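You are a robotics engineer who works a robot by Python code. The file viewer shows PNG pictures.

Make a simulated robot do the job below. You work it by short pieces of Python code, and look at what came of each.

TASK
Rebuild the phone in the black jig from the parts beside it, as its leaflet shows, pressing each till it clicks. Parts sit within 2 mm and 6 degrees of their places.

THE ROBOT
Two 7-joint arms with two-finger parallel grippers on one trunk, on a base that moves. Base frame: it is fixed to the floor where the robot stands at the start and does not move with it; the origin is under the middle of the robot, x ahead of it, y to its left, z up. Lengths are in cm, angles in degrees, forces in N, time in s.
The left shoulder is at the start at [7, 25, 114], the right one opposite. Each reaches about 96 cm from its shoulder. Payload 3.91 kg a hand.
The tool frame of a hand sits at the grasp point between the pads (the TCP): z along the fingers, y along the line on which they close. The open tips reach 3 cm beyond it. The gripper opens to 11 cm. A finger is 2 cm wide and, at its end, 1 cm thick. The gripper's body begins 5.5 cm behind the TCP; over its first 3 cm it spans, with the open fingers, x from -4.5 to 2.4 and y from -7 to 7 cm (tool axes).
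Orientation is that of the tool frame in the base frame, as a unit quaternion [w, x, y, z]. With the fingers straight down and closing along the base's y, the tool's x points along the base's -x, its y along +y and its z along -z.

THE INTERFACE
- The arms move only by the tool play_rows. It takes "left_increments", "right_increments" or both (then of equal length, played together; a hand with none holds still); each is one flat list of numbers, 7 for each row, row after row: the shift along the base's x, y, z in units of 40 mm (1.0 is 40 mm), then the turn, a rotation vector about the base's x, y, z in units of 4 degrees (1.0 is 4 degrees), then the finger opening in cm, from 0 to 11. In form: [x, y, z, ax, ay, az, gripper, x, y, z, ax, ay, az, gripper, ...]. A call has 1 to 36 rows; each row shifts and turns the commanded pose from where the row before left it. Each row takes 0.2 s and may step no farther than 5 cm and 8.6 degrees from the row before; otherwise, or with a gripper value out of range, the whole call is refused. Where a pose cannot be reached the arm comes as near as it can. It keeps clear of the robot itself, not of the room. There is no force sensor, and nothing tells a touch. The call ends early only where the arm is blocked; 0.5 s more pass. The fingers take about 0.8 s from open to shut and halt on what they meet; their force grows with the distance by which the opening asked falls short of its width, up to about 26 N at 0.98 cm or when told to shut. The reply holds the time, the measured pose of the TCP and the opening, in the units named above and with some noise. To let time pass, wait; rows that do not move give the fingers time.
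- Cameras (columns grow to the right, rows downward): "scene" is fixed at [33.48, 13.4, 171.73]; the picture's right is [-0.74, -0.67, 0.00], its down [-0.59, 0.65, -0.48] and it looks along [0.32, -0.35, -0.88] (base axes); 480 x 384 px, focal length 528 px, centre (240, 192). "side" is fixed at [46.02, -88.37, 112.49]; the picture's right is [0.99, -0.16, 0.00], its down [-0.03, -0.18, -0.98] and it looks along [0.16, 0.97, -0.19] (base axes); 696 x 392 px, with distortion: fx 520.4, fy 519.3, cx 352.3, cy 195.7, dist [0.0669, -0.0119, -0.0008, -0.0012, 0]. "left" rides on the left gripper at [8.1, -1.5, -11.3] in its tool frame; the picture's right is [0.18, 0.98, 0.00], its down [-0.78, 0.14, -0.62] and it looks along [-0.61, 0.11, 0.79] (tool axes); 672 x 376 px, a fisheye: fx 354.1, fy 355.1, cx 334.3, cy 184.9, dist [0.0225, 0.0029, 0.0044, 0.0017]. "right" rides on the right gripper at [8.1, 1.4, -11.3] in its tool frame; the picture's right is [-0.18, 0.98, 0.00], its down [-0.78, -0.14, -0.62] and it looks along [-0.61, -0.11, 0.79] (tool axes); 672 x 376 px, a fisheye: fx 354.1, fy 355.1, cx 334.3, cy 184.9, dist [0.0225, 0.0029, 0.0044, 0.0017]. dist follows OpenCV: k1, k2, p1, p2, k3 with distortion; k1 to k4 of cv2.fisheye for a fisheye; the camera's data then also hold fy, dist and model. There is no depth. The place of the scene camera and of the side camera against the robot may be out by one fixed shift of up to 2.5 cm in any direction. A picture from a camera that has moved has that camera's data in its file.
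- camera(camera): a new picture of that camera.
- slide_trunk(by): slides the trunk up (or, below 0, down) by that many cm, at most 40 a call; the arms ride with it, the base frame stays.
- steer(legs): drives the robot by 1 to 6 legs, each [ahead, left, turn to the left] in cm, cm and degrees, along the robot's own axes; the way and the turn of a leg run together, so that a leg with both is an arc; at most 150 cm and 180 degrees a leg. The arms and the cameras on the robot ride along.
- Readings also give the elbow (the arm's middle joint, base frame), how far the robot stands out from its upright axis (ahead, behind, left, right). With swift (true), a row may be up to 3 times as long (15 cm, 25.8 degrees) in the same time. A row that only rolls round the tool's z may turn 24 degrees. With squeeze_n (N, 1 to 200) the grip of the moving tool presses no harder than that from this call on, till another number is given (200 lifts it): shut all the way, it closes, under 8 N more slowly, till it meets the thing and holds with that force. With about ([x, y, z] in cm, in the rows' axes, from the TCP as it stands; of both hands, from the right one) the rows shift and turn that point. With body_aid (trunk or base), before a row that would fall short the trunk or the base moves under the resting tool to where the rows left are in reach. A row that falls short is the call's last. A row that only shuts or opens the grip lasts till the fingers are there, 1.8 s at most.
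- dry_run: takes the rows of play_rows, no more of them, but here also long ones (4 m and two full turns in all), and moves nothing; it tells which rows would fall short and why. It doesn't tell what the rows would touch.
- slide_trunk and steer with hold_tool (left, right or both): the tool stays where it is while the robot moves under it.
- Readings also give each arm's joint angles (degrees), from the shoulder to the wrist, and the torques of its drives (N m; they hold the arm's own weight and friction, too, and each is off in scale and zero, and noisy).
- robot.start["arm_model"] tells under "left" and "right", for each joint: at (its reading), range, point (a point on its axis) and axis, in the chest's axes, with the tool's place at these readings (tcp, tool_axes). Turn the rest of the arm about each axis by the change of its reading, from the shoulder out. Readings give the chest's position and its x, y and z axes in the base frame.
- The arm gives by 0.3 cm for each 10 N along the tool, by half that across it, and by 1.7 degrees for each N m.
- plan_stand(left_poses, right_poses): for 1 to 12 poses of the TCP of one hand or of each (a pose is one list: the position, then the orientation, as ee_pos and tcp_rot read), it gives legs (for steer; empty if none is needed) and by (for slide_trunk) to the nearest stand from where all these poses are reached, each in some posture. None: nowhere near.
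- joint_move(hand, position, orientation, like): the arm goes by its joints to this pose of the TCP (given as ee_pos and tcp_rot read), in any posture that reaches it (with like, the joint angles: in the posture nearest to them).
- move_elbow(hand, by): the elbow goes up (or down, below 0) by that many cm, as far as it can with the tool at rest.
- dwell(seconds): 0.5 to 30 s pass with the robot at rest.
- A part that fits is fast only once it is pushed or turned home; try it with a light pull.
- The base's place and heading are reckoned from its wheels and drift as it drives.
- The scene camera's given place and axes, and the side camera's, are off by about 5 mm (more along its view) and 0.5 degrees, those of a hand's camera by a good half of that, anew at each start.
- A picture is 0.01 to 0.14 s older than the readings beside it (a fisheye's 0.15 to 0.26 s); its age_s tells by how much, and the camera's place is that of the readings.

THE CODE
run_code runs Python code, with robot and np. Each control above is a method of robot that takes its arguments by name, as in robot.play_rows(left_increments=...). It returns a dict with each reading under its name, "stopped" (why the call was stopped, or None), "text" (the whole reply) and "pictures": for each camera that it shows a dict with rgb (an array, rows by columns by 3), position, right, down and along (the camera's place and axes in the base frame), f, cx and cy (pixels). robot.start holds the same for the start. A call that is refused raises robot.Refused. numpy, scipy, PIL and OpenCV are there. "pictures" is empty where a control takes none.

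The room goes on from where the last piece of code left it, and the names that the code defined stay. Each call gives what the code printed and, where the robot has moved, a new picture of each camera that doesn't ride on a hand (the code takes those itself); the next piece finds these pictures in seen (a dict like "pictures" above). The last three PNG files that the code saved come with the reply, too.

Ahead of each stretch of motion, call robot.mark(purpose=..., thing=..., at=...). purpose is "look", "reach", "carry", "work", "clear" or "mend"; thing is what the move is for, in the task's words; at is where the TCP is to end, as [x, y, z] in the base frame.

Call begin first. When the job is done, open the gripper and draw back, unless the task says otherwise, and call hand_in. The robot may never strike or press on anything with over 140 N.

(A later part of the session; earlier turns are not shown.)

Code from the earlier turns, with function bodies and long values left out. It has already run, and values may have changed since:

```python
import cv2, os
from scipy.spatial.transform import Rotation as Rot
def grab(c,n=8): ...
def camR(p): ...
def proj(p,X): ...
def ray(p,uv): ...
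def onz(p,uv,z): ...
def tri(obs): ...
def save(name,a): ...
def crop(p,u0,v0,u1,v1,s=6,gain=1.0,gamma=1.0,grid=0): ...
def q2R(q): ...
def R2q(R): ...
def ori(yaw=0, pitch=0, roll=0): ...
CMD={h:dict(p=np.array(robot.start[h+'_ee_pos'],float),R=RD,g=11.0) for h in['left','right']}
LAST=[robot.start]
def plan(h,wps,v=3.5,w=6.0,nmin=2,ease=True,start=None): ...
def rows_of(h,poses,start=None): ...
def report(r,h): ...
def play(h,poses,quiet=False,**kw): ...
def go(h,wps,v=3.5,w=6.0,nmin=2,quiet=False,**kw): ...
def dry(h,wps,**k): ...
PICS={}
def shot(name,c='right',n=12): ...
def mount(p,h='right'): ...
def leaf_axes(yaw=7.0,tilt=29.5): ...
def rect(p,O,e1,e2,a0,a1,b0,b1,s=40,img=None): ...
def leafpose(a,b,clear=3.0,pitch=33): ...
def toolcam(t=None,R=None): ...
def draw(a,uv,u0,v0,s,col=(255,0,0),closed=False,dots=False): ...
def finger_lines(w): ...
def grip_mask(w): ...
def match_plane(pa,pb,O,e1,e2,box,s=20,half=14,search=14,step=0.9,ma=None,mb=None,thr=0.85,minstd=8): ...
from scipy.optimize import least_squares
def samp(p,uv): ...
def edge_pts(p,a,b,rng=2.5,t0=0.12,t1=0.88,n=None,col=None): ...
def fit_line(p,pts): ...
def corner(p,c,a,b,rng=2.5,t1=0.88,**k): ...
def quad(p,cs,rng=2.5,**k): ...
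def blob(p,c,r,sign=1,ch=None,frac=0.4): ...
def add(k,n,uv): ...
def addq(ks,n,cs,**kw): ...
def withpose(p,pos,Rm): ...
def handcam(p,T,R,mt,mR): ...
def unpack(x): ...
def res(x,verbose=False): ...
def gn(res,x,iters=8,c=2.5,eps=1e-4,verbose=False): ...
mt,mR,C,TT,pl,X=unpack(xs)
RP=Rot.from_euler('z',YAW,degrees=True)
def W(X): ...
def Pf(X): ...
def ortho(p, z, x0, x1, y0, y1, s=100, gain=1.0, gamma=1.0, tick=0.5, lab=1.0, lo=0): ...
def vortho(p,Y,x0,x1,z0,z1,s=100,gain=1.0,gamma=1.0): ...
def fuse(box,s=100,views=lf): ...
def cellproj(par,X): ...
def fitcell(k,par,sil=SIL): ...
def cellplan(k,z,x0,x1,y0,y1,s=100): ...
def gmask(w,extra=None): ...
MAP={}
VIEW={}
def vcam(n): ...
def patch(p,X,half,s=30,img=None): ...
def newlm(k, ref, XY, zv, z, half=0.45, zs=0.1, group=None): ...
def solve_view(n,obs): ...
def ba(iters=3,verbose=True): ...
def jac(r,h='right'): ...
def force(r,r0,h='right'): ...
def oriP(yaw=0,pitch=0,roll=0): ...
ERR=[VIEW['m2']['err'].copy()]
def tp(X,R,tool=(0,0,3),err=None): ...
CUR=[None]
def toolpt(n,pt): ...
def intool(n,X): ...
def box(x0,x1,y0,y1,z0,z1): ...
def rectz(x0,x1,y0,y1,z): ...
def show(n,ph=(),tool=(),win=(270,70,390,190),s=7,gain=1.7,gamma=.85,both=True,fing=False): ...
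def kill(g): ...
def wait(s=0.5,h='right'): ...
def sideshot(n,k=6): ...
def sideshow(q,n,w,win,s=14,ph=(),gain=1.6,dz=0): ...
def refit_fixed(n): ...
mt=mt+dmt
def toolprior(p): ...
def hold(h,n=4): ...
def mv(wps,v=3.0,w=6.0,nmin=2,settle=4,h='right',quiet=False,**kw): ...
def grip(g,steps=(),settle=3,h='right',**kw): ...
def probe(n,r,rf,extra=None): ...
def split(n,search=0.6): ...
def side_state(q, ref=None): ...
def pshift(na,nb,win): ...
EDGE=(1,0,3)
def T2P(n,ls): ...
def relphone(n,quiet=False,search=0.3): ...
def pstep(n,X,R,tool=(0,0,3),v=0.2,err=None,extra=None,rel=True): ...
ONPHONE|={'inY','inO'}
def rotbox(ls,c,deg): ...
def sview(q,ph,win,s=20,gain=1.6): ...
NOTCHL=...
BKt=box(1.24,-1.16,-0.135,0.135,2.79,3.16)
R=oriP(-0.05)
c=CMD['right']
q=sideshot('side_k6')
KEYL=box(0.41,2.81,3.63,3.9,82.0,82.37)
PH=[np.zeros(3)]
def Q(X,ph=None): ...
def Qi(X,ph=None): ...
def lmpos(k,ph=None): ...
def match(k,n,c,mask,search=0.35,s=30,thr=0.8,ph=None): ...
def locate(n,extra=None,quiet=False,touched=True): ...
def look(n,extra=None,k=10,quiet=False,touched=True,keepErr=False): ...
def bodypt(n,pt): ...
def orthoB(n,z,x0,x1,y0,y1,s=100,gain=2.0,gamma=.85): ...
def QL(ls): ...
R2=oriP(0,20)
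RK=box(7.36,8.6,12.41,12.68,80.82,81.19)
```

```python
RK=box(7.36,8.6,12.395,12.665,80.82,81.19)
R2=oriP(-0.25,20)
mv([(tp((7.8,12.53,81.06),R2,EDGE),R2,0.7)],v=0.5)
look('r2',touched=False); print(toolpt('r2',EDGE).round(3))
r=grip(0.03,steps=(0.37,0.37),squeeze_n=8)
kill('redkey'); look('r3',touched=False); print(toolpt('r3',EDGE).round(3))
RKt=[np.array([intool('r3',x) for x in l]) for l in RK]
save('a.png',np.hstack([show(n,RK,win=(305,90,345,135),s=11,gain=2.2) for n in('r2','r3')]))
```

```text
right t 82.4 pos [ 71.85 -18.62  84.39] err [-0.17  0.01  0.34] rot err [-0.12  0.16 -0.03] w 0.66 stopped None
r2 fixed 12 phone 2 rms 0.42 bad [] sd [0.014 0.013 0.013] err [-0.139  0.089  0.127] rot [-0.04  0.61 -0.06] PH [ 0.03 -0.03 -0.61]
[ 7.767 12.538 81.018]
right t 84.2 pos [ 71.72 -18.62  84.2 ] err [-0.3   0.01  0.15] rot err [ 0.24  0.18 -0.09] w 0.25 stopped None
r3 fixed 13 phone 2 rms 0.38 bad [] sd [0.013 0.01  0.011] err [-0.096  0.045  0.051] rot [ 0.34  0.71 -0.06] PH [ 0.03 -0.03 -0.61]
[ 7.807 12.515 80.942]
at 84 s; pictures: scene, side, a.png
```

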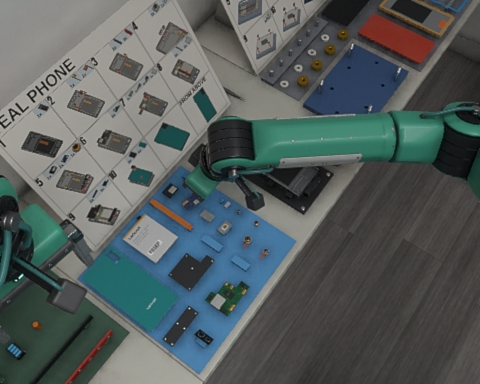

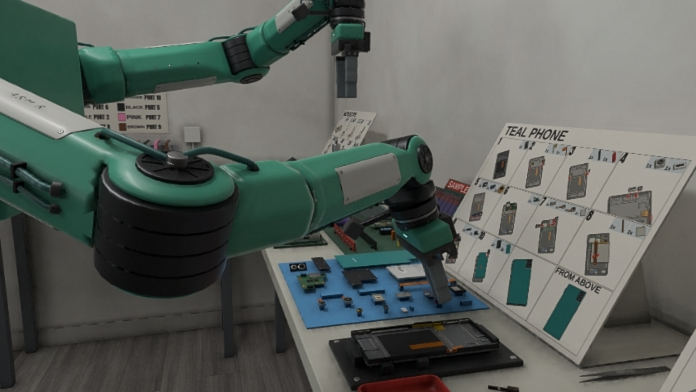

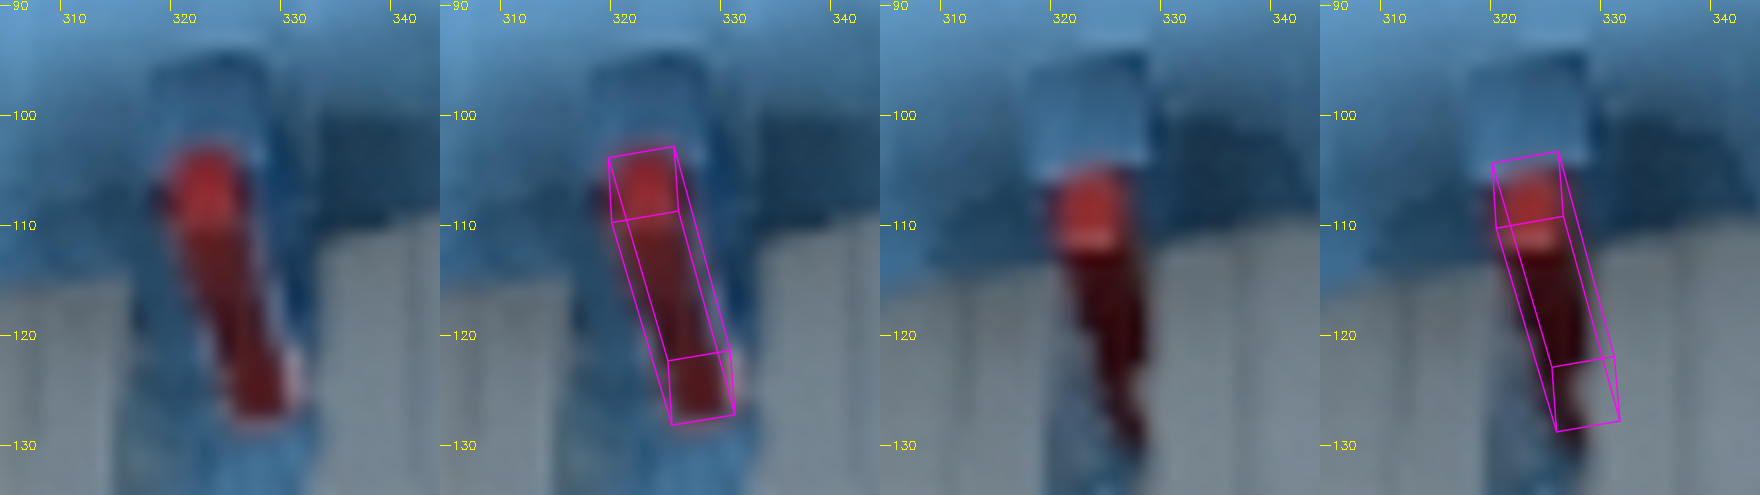

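```python
def locate(n,extra=None,quiet=False,touched=True):
    p=PICS[n]; T0,R0_=toolprior(p); v=VIEW[n]=dict(T=T0,R=R0_,T0=T0,R0=R0_,w=p['last']['right_width']+0.2,extra=extra)
    mask=gmask(v['w'],extra).astype(np.float32); ph0=PH[0].copy(); x=np.zeros(9); sp=np.array([.05,.07,.5]) if touched else np.array([.012,.012,.1])
    for it in range(2):
        c=vcam(n); obs={}
        for k,L in MAP.items():
            if L['alive'] and n not in L['refs']:
                o=match(k,n,c,mask,search=0.4 if it==0 else 0.2,ph=ph0+x[6:])
                if o is not None: obs[k]=o[0]
        ks=list(obs); onp=np.array([MAP[k]['group'] in ONPHONE for k in ks],bool); X0=np.array([MAP[k]['X'] for k in ks]).reshape(-1,3); U=np.array([obs[k] for k in ks]).reshape(-1,2)
        sg=np.array([0.55 if MAP[k]['group']=='frame' else 0.4 for k in ks]).reshape(-1,1); wt=np.ones((len(ks),1))
        def E(x):
            if not ks: return np.zeros((0,2))
            c=handcam(p,T0+x[:3],Rot.from_rotvec(np.radians(x[3:6]))*R0_,mt,mR); X=X0.copy()
            if onp.any(): X[onp]=Q(X0[onp],ph0+x[6:])
            return proj(c,W(X))-U
        for j in range(4):
            so=least_squares(lambda x:np.concatenate([(E(x)/sg*wt).ravel(),x[:3]/0.11,x[3:6]/0.07,x[6:]/sp]),x); x=so.x
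            wt=1/np.sqrt(1+((E(x)/sg/1.8)**2).sum(1,keepdims=True))
        v['T']=T0+x[:3]; v['R']=Rot.from_rotvec(np.radians(x[3:6]))*R0_
    e=E(x); good=np.abs(e).max(1)<1.3 if len(ks) else np.zeros(0,bool)
    if (onp&good).sum()>=3: PH[0]=ph0+x[6:]
    v['ph']=PH[0].copy(); v['err']=v['T']-p['cmd']['p']; v['obs']={k:obs[k] for k,g_ in zip(ks,good) if g_}; v['res']=dict(zip(ks,e.round(1).tolist()))
    if not quiet:
        sd_=np.sqrt(np.diag(np.linalg.inv(so.jac.T@so.jac)))
        print(n,'fixed',int((good&~onp).sum()),'phone',int((good&onp).sum()),'rms',np.sqrt((e[good]**2).mean()).round(2) if good.any() else None,'bad',[k for k,g_ in zip(ks,good) if not g_],'sd',sd_[:3].round(3),'err',RP.inv().apply(v['err']).round(3),'rot',np.degrees((v['R']*p['cmd']['R'].inv()).as_rotvec()).round(2),'PH',PH[0].round(2))
    return vcam(n)
MAP['red']['alive']=True
for n in('r2','r3'):
    locate(n,touched=False); print(toolpt(n,EDGE).round(3)); MAP['red']['alive']=False
print(VIEW['r3']['res'])
ERR[0]=VIEW['r3']['err'].copy()
RKt=[np.array([intool('r2',x) for x in l])-[0,0,0.15] for l in RK]
R1=CMD['right']['R']; R2=oriP(PH[0][2],20); E1=VIEW['o3']['err'].copy()
robot.mark(purpose='carry',thing='red power key',at=list(tp(Q((1.92,-3.76,82.1)),R2,EDGE)))
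mv([(tp((7.8,12.53,82.5),R1,EDGE),R1,None,1.2),(tp((7.2,10.5,83.8),R1,EDGE),R1),(tp((2.3,-2.5,83.8),R2,EDGE,E1),R2),(tp(Q((1.92,-3.76,82.85)),R2,EDGE,E1),R2,None,1.5)])
look('r4',extra=np.concatenate(RKt)); print(bodypt('r4',EDGE).round(3), Qi(T2P('r4',RKt)[0]).round(2))
NOTCHR=[np.array([(-1,y,82.25),(1.38,y,82.25),(1.38,y,81.8),(2.75,y,81.8),(2.75,y,82.25),(5,y,82.25)]) for y in(-3.62,-3.78)]
save('a.png',show('r4',QL(NOTCHR),RKt,win=(300,80,350,135),s=12,gain=3))
save('b.png',sideshow(sideshot('side_r4'),'r4',0.45,(435,332,475,357),22,T2P('r4',RKt)+QL(NOTCHR),gain=2.6))
```

```text
r2 fixed 10 phone 2 rms 0.46 bad ['spNR', 'spFL'] sd [0.013 0.011 0.012] err [-0.158  0.094  0.134] rot [-0.11  0.2  -0.09] PH [ 0.03 -0.03 -0.61]
[ 7.77  12.536 81.026]
r3 fixed 12 phone 2 rms 0.47 bad ['spFR', 'rC'] sd [0.013 0.01  0.012] err [-0.122  0.051  0.064] rot [ 0.26  0.2  -0.07] PH [ 0.03 -0.03 -0.61]
[ 7.809 12.514 80.956]
{'sFL': [0.6, 0.3], 'oFL': [-0.1, 0.1], 'shFR': [-0.1, 0.1], 'baNR': [0.5, 1.0], 'fNL': [-0.2, 0.3], 'spNR': [0.2, -1.1], 'spNL': [0.0, -0.7], 'spFL': [0.1, -1.2], 'spFR': [-0.8, -1.5], 'sbG': [-0.1, -0.2], 'sbU': [-0.1, -0.3], 'bar1': [0.4, 0.2], 'bar2': [0.5, 0.3], 'baFR': [-0.4, -0.0], 'rC': [-1.6, 0.6], 'qL': [0.2, 0.4]}
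right t 87.5 pos [ 67.77 -35.32  86.13] err [-0.24  0.06  0.28] rot err [0.28 0.18 0.04] w 0.25 stopped None
r4 fixed 6 phone 7 rms 0.44 bad [] sd [0.035 0.041 0.033] err [-0.204 -0.045  0.154] rot [0.14 0.16 0.09] PH [-0.01 -0.06 -0.44]
[ 1.961 -3.735 82.84 ] [[ 1.5  -3.88 82.77]
 [ 2.74 -3.87 82.78]
 [ 2.74 -3.6  82.78]
 [ 1.5  -3.61 82.77]
 [ 1.5  -3.88 82.77]]
at 88 s; pictures: scene, side, a.png, b.png
```

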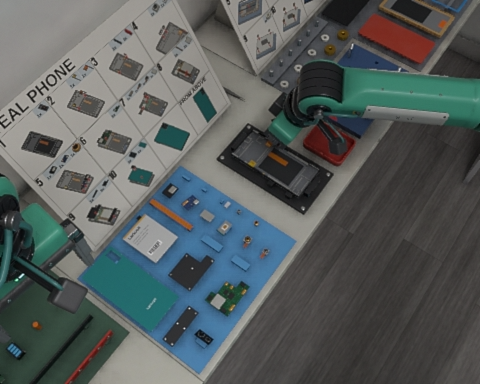

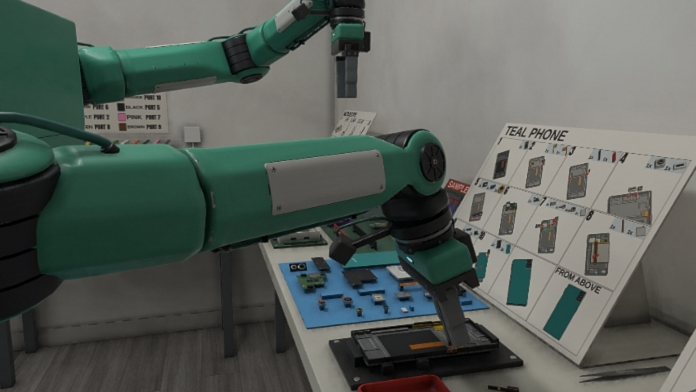

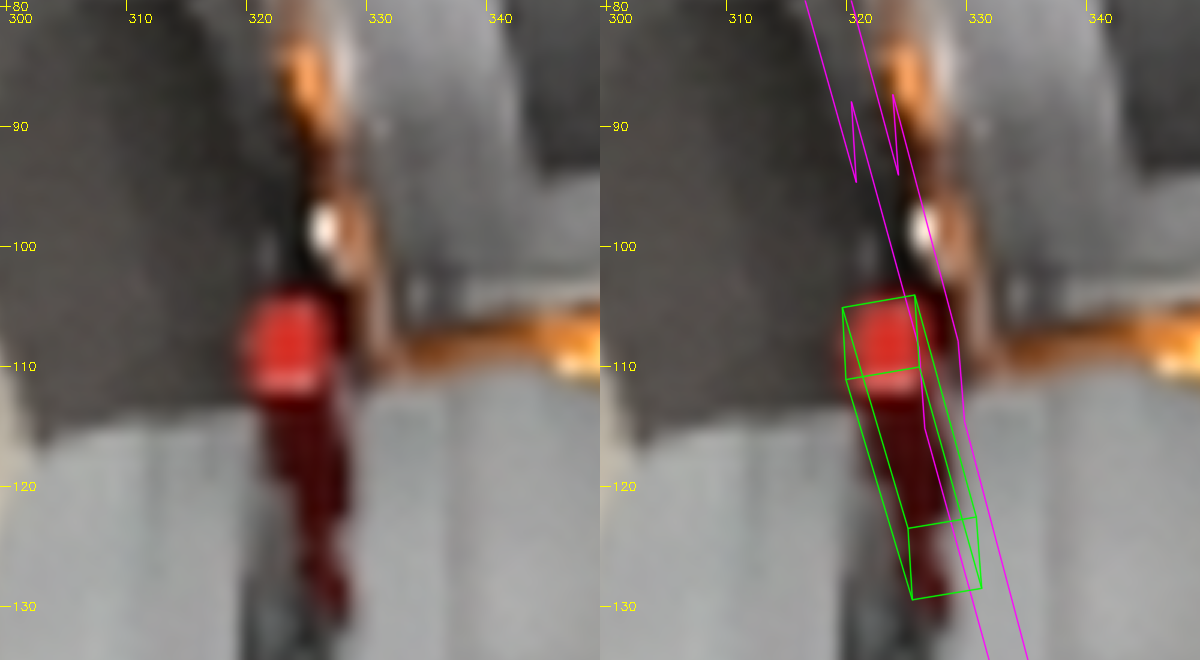

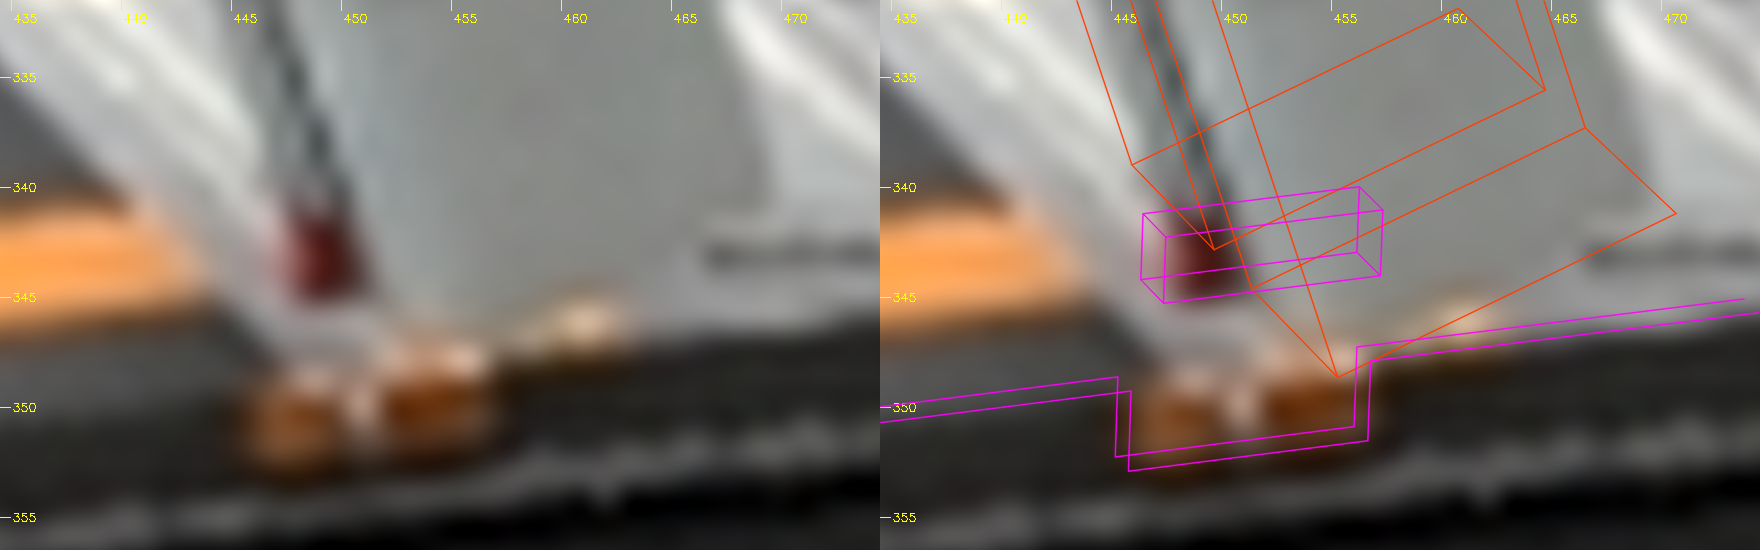

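```python
R2=oriP(PH[0][2]-0.09,20); E0=ERR[0].copy(); rf=LAST[0]; rfp=CMD['right']['p'].copy()
def pstep(n,X,R,tool=(0,0,3),v=0.2,extra=None,g=None,via=()):
    r=mv([(tp(Q(x),R,tool,err=E0),R,None,vv) for x,vv in via]+[(tp(Q(X),R,tool,err=E0),R,g)],v=v,quiet=True)
    look(n,k=6,quiet=True,extra=extra,keepErr=True)
    print(n,'cmd',np.round(X,2),'F',RP.inv().apply(force(r,rf)).round(1),'pt on body',bodypt(n,tool).round(3),'read gave',RP.inv().apply(np.array(r['right_ee_pos'])-CMD['right']['p']-np.array(rf['right_ee_pos'])+rfp).round(2),'w',r['right_width'],'PH',PH[0].round(2),r['stopped'] or '')
    return r
def ref(): 
    global E0,rf,rfp
    E0=ERR[0].copy(); rf=LAST[0]; rfp=CMD['right']['p'].copy()
pstep('r5',(1.875,-3.77,82.1),R2,EDGE,v=0.25,extra=np.concatenate(RKt),via=[((1.875,-3.78,82.55),0.35)])
save('a.png',show('r5',QL(NOTCHR),RKt,win=(300,85,350,135),s=10,gain=3))
save('b.png',sideshow(sideshot('side_r5'),'r5',0.45,(435,337,475,357),20,T2P('r5',RKt)+QL(NOTCHR),gain=2.6))
```

```text
r5 cmd [ 1.88 -3.77 82.1 ] F [ 1.1 -0.2  3.5] pt on body [ 1.967 -3.775 82.29 ] read gave [ 0.06 -0.16  0.22] w 0.25 PH [-0.01 -0.06 -0.63]
at 89 s; pictures: scene, side, a.png, b.png
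```

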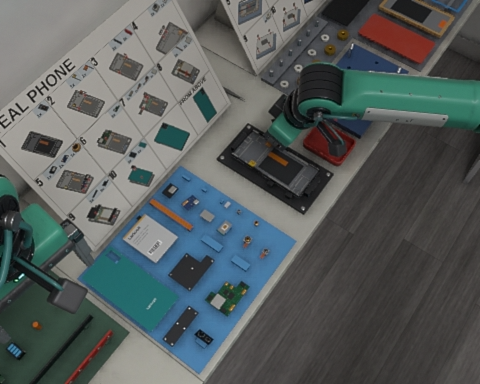

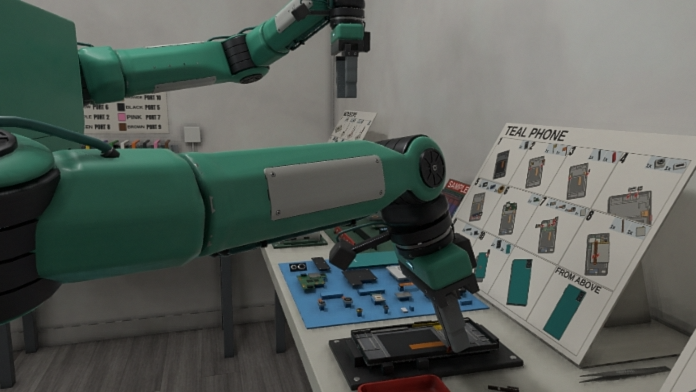

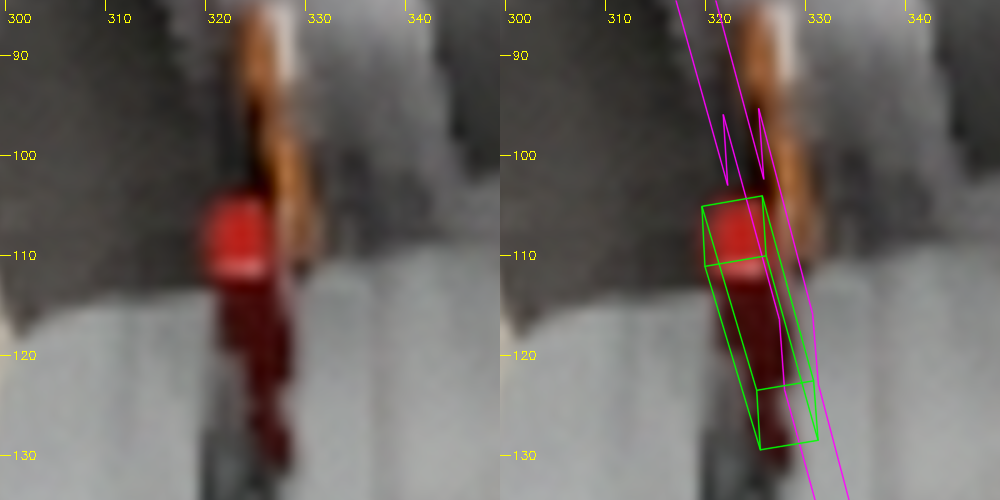

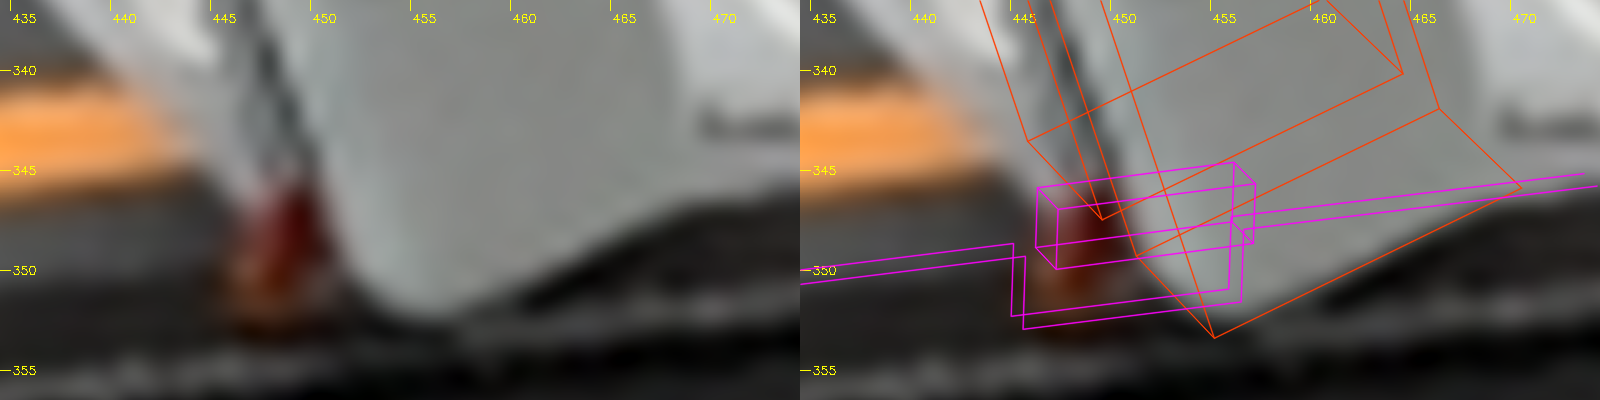

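```python
pstep('r6',(1.745,-3.77,82.1),R2,EDGE,v=0.2,extra=np.concatenate(RKt),via=[((1.85,-3.77,82.42),0.35),((1.745,-3.77,82.42),0.2)])
save('a.png',show('r6',QL(NOTCHR),RKt,win=(300,85,350,135),s=10,gain=3))
save('b.png',sideshow(sideshot('side_r6'),'r6',0.45,(435,337,475,357),20,T2P('r6',RKt)+QL(NOTCHR),gain=2.6))
```

```text
r6 cmd [ 1.74 -3.77 82.1 ] F [1.  0.2 1.9] pt on body [ 1.766 -3.819 82.202] read gave [-0.11 -0.07  0.01] w 0.25 PH [-0.05 -0.04 -0.3 ]
at 92 s; pictures: scene, side, a.png, b.png
```

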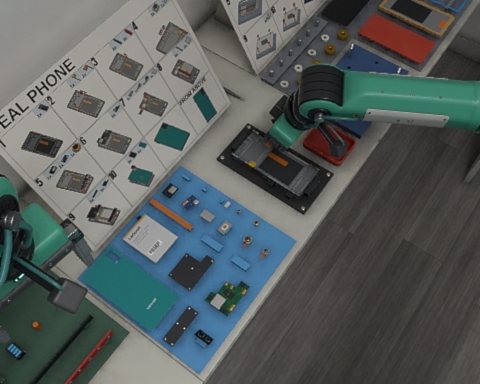

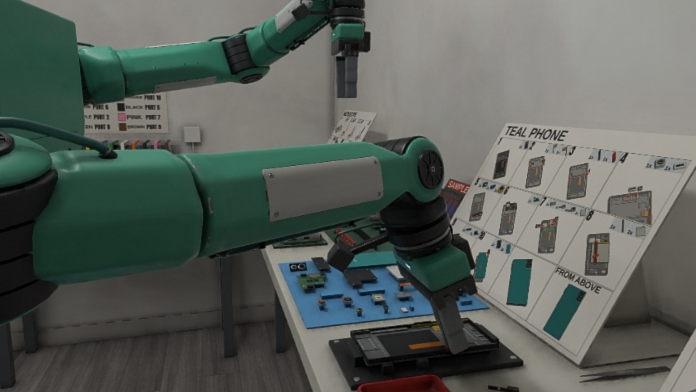

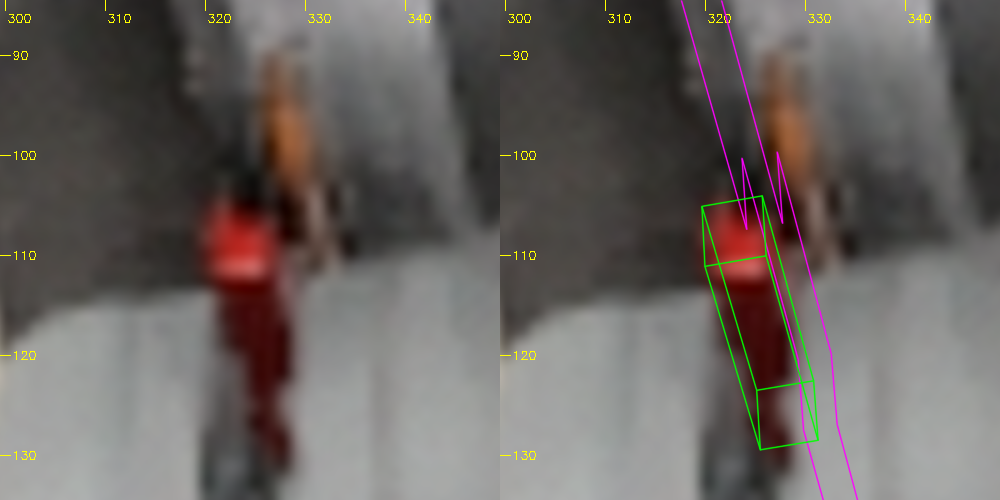

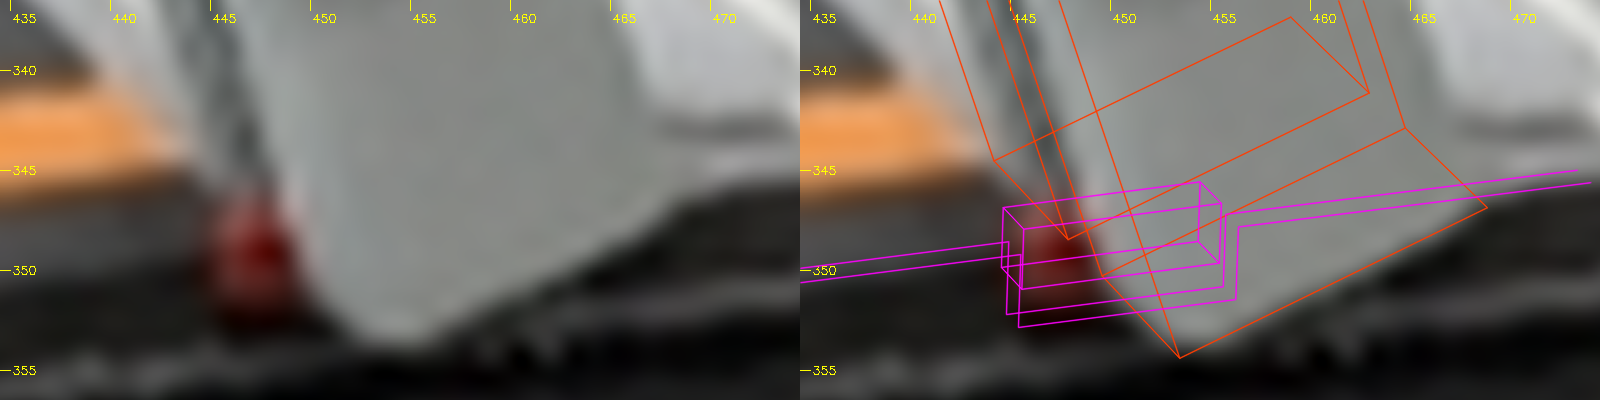

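```python
c=CMD['right']; r=mv([(c['p']+RP.apply([0.035,0.06,-0.02]),None,None),(c['p']+RP.apply([0.035,0.06,-0.13]),None,None)],v=0.15,quiet=True)
look('r7',extra=np.concatenate(RKt),keepErr=True); print(bodypt('r7',EDGE).round(3),RP.inv().apply(force(r,rf)).round(1))
q=sideshot('side_r7'); print(side_state(q))
save('a.png',show('r7',QL(NOTCHR),RKt,win=(300,85,350,135),s=10,gain=3))
save('b.png',sideshow(q,'r7',0.45,(435,337,475,357),20,T2P('r7',RKt)+QL(NOTCHR),gain=2.6))
```

```text
r7 fixed 5 phone 8 rms 0.38 bad [] sd [0.035 0.041 0.03 ] err [-0.195 -0.111  0.372] rot [ 0.04  0.13 -0.01] PH [-0.04 -0.03 -0.07]
[ 1.768 -3.82  82.187] [-0.2 -0.8  2.7]
{'Lnear': 0.02, 'Lmid': 0.018, 'Lfar': 0.003, 'Rnear': 0.019, 'Rfar': 0.017, 'matedge': -0.0}
at 93 s; pictures: scene, side, a.png, b.png
```

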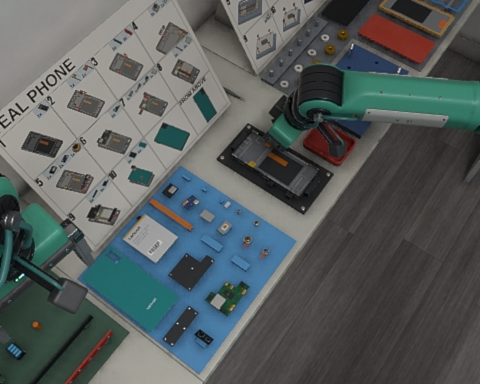

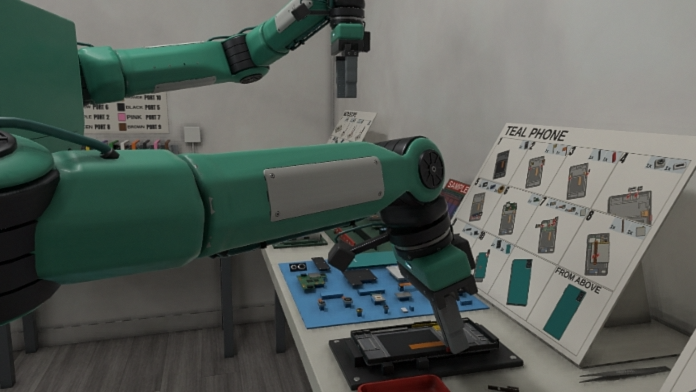

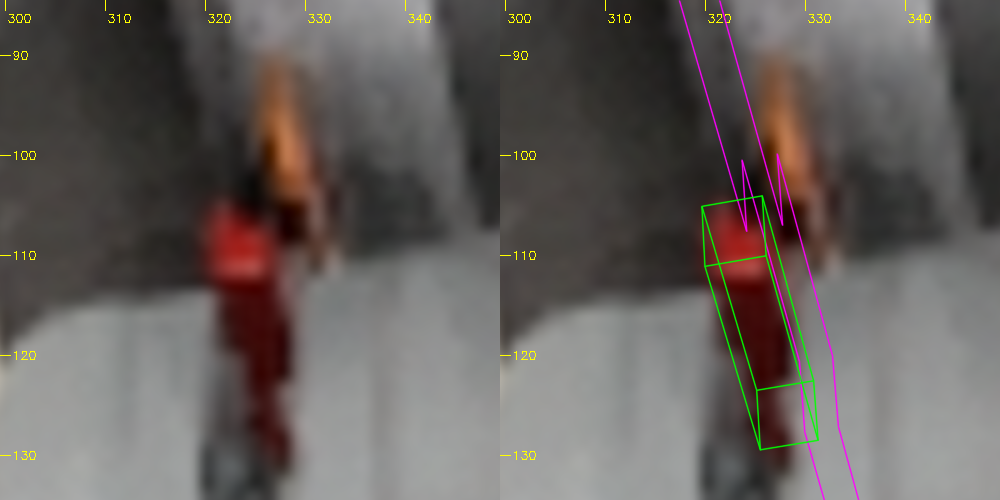

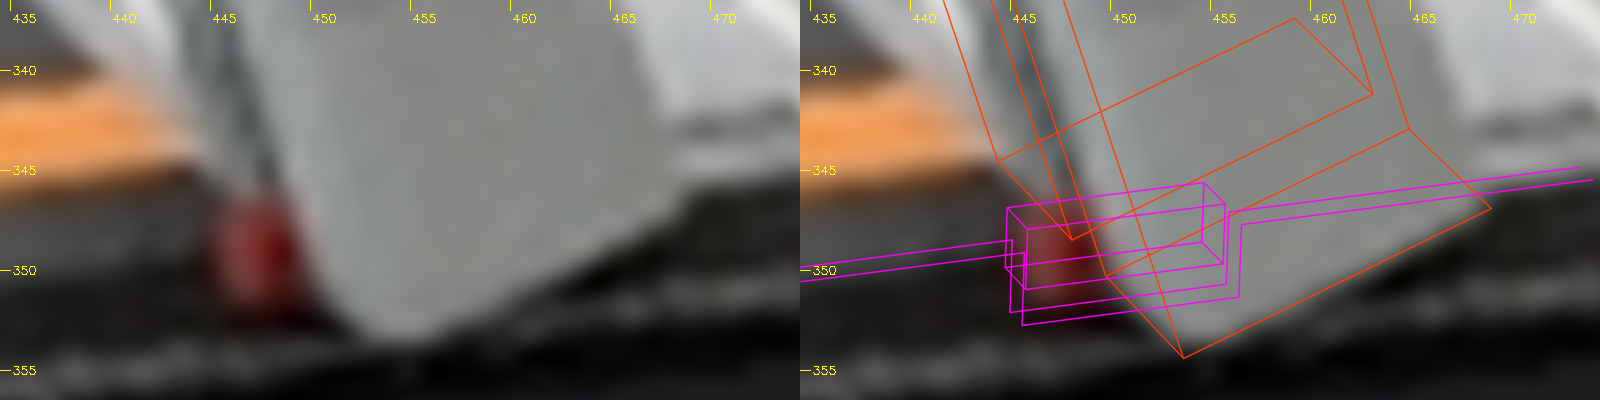

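```python
c=CMD['right']; r=mv([(c['p']+RP.apply([0.04,0.02,0.25]),None,None)],v=0.2,quiet=True)
look('r8',extra=np.concatenate(RKt),keepErr=True); print(bodypt('r8',EDGE).round(3),RP.inv().apply(force(r,rf)).round(1))
q=sideshot('side_r8')
save('a.png',show('r8',QL(NOTCHR),RKt,win=(300,85,350,135),s=10,gain=3))
save('b.png',sideshow(q,'r8',0.45,(435,337,475,357),20,T2P('r8',RKt)+QL(NOTCHR),gain=2.6))
```

```text
r8 fixed 5 phone 9 rms 0.4 bad [] sd [0.035 0.04  0.03 ] err [-0.198 -0.11   0.2  ] rot [ 0.07  0.04 -0.02] PH [-0.03 -0.02  0.  ]
[ 1.8   -3.81  82.265] [1.  0.5 0. ]
at 95 s; pictures: scene, side, a.png, b.png
```

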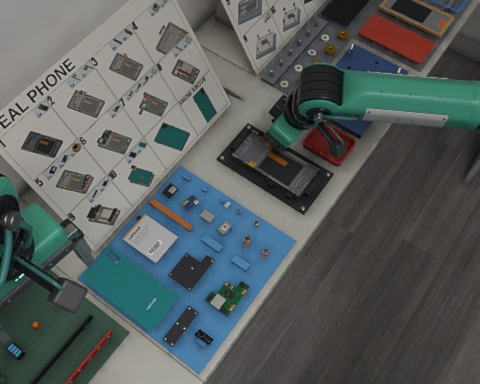

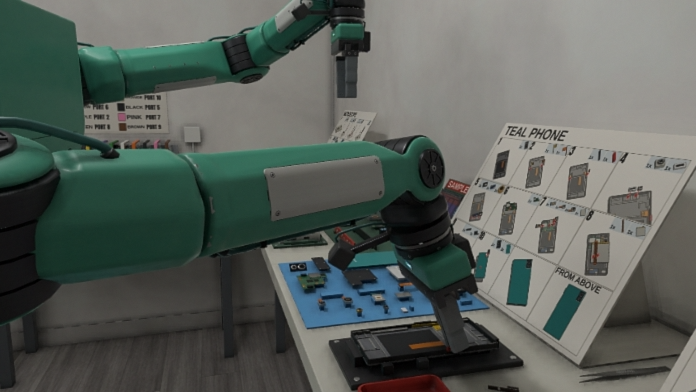

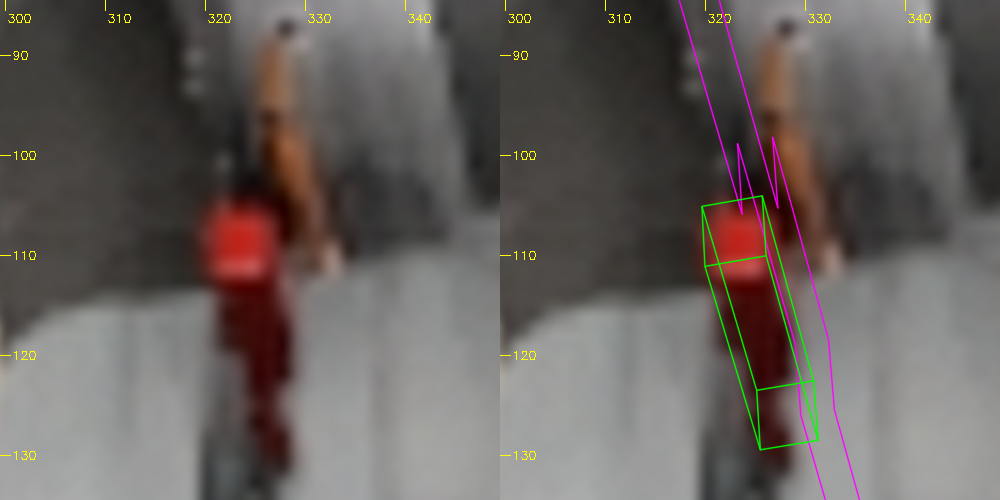

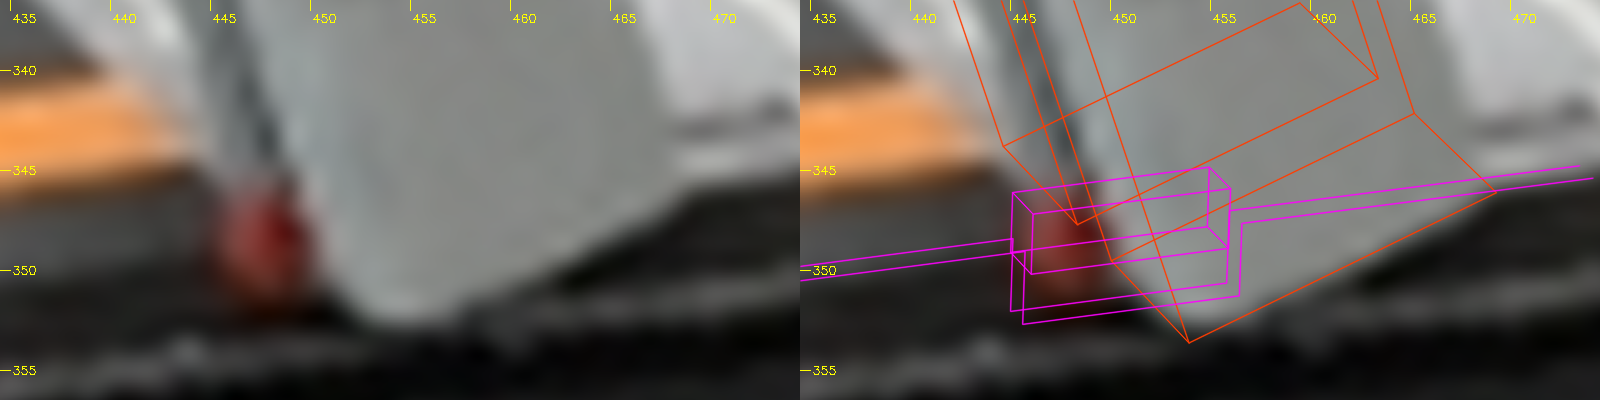

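```python
c=CMD['right']; r=mv([(c['p']+RP.apply([0.05,0.06,0]),None,None),(c['p']+RP.apply([0.05,0.06,-0.04]),None,None)],v=0.2,quiet=True)
look('r9',extra=np.concatenate(RKt),keepErr=True); print(bodypt('r9',EDGE).round(3),RP.inv().apply(force(r,rf)).round(1))
q=sideshot('side_r9'); print(side_state(q))
save('a.png',show('r9',QL(NOTCHR),RKt,win=(300,85,350,135),s=10,gain=3))
```

```text
r9 fixed 5 phone 8 rms 0.43 bad [] sd [0.035 0.04  0.03 ] err [-0.175 -0.1    0.216] rot [ 0.    0.13 -0.05] PH [-0.   -0.    0.02]
[ 1.838 -3.766 82.241] [-2.  -0.3  0.2]
{'Lnear': 0.015, 'Lmid': 0.015, 'Lfar': 0.029, 'Rnear': 0.018, 'Rfar': 0.021, 'matedge': 0.001}
at 96 s; pictures: scene, side, a.png
```

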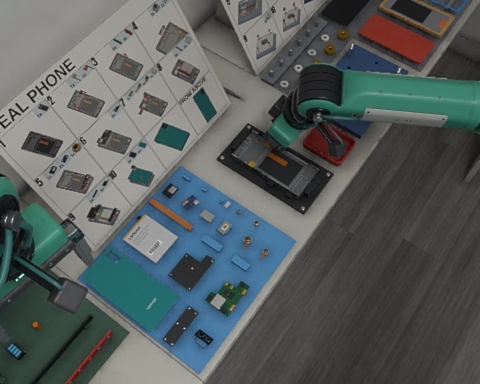

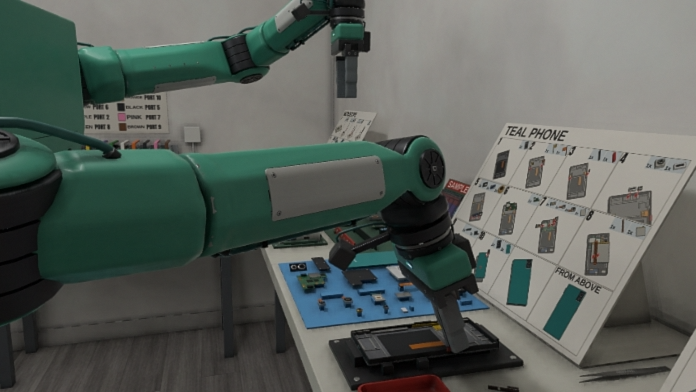

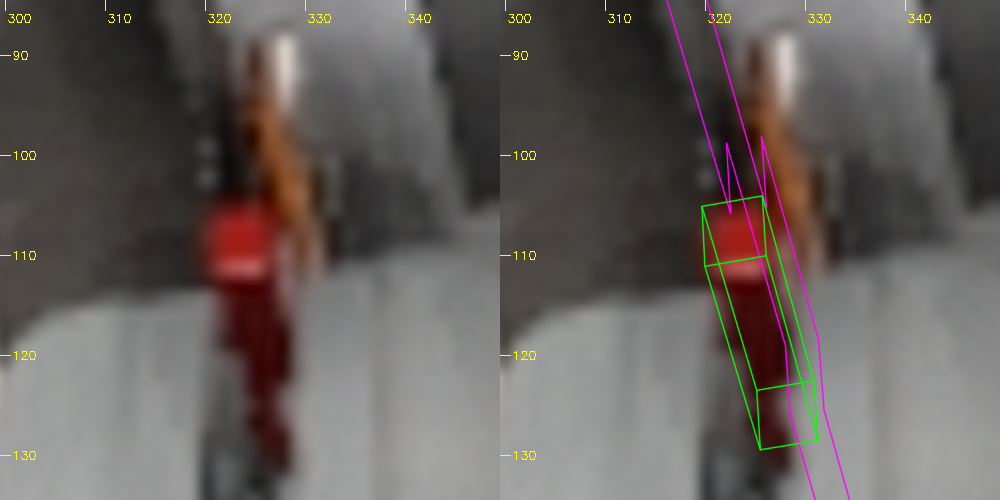

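```python
c=CMD['right']; p1=c['p']+[0,0,-0.035]
robot.mark(purpose='work',thing='press both keys home',at=list(tp((2.0,0,82.3),R2,EDGE)))
play('right',[(p1,c['R'],0.03),(p1,c['R'],0.55),(p1,c['R'],0.55),(p1,c['R'],0.9)],quiet=True)
ERR[0]=VIEW['r9']['err'].copy(); R2=oriP(0,20)
mv([(p1+[0,0,1.0],None,0.9,0.8),(tp((1.95,0,83.2),R2,EDGE),R2,6.55,1.2)])
look('r10'); print(bodypt('r10',EDGE).round(3))
q=sideshot('side_r10'); print(side_state(q))
save('a.png',orthoB('r10',82.2,-0.5,4.5,-4.6,4.6,150,3))
save('b.png',np.vstack([vortho(PICS[n],Y,-1,5,81.4,82.9,150,g_,.8) for Y,n,g_ in((3.75,'side_r10',1.5),(-3.9,'side_r10',3))]))
```

```text
right t 100.0 pos [ 67.43 -31.58  86.49] err [-0.15 -0.05  0.34] rot err [-0.03  0.28 -0.15] w 6.59 stopped None
r10 fixed 8 phone 8 rms 0.47 bad [] sd [0.028 0.032 0.028] err [-0.106 -0.027  0.209] rot [-0.02  0.21 -0.17] PH [0.03 0.03 0.15]
[1.9750e+00 4.1000e-02 8.3193e+01]
{'Lnear': 0.015, 'Lmid': 0.016, 'Lfar': -0.002, 'Rnear': 0.018, 'Rfar': 0.025, 'matedge': 0.0}
at 100 s; pictures: scene, side, a.png, b.png
```

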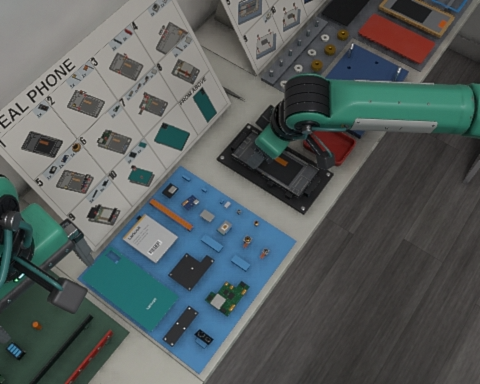

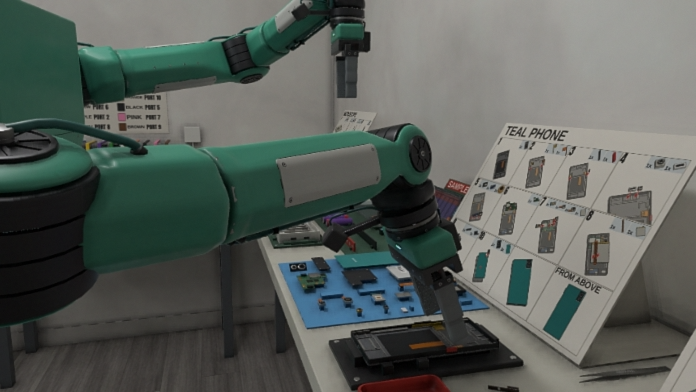

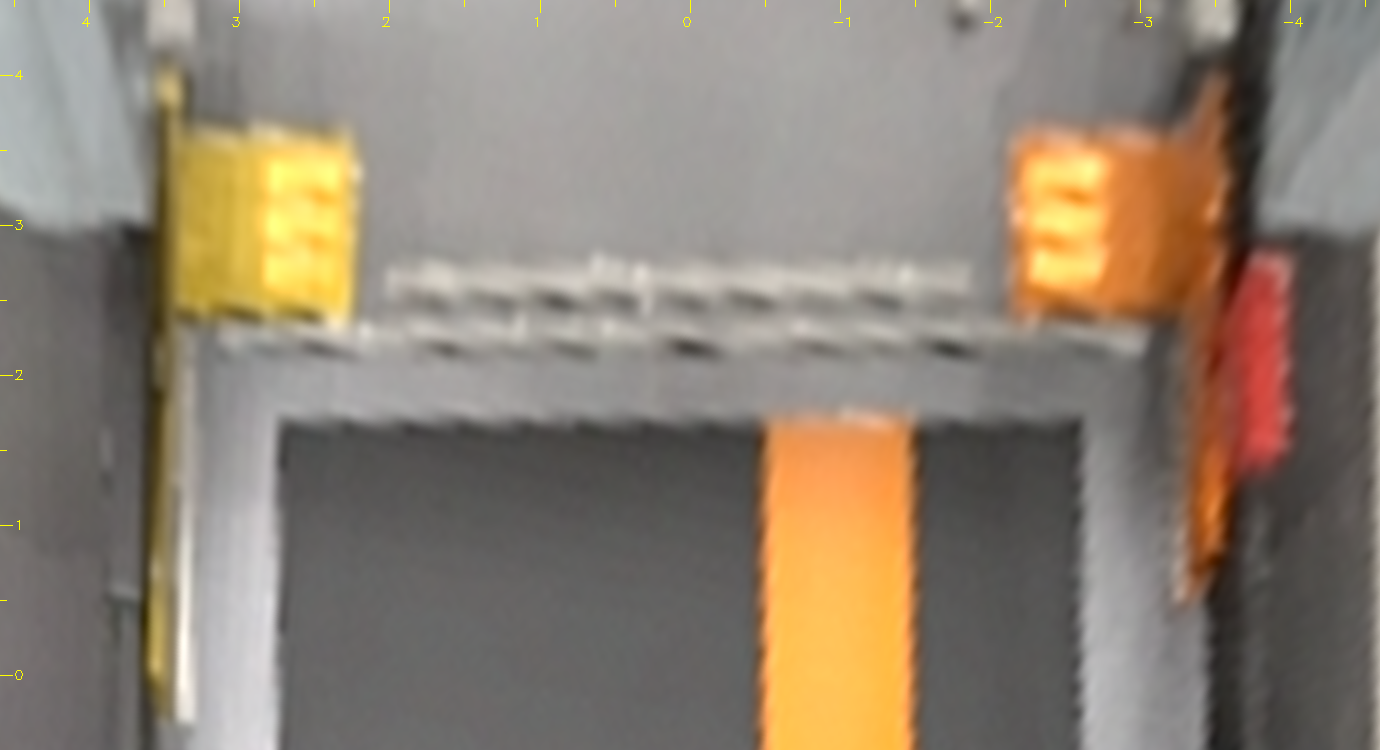

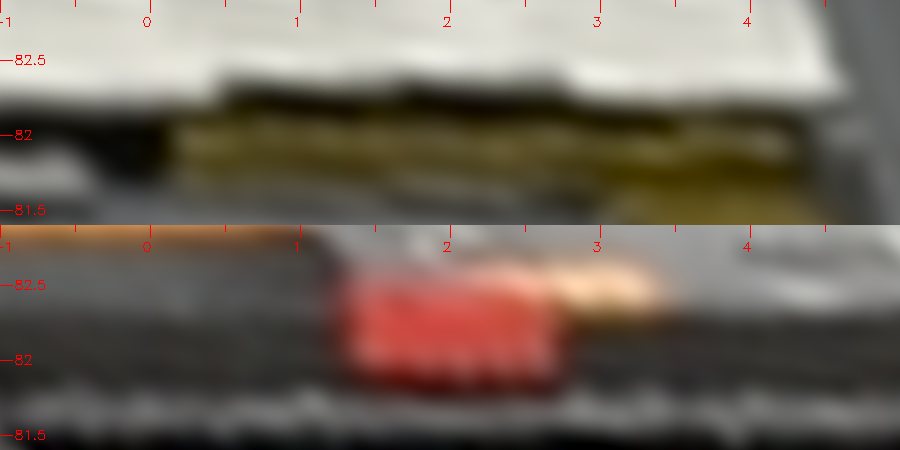

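```python
ref(); R2=oriP(PH[0][2]+0.17,20)
pstep('r11',(1.9,0,81.8),R2,EDGE,v=0.2,via=[((1.9,0,82.65),0.4)])
robot.mark(purpose='clear',thing='both keys',at=list(tp((2.2,0,83.5),R2,EDGE,E0)))
mv([(tp((2.2,0,83.5),R2,EDGE,E0),R2,None)],v=0.8,quiet=True)
look('r12')
q=sideshot('side_r12'); print(side_state(q))
save('a.png',orthoB('r12',82.2,-0.5,4.5,-4.6,4.6,130,3))
save('b.png',np.vstack([vortho(PICS[n],Y,-1,5,81.5,82.8,130,g_,.8) for Y,g_ in((3.75,1.5),(-3.9,3)) for n in('side_r10','side_r12')]))
```

```text
r11 cmd [ 1.9  0.  81.8] F [-1.8 -1.7 10.7] pt on body [ 1.9000e+00 -2.4000e-02  8.2364e+01] read gave [-0.04  0.04  0.4 ] w 6.6 PH [0.04 0.02 0.17] 
r12 fixed 7 phone 10 rms 0.4 bad [] sd [0.027 0.032 0.026] err [-0.2   -0.024  0.144] rot [0.03 0.27 0.  ] PH [0.03 0.03 0.09]
{'Lnear': 0.02, 'Lmid': 0.02, 'Lfar': 0.038, 'Rnear': 0.023, 'Rfar': 0.028, 'matedge': 0.0}
at 105 s; pictures: scene, side, a.png, b.png
```

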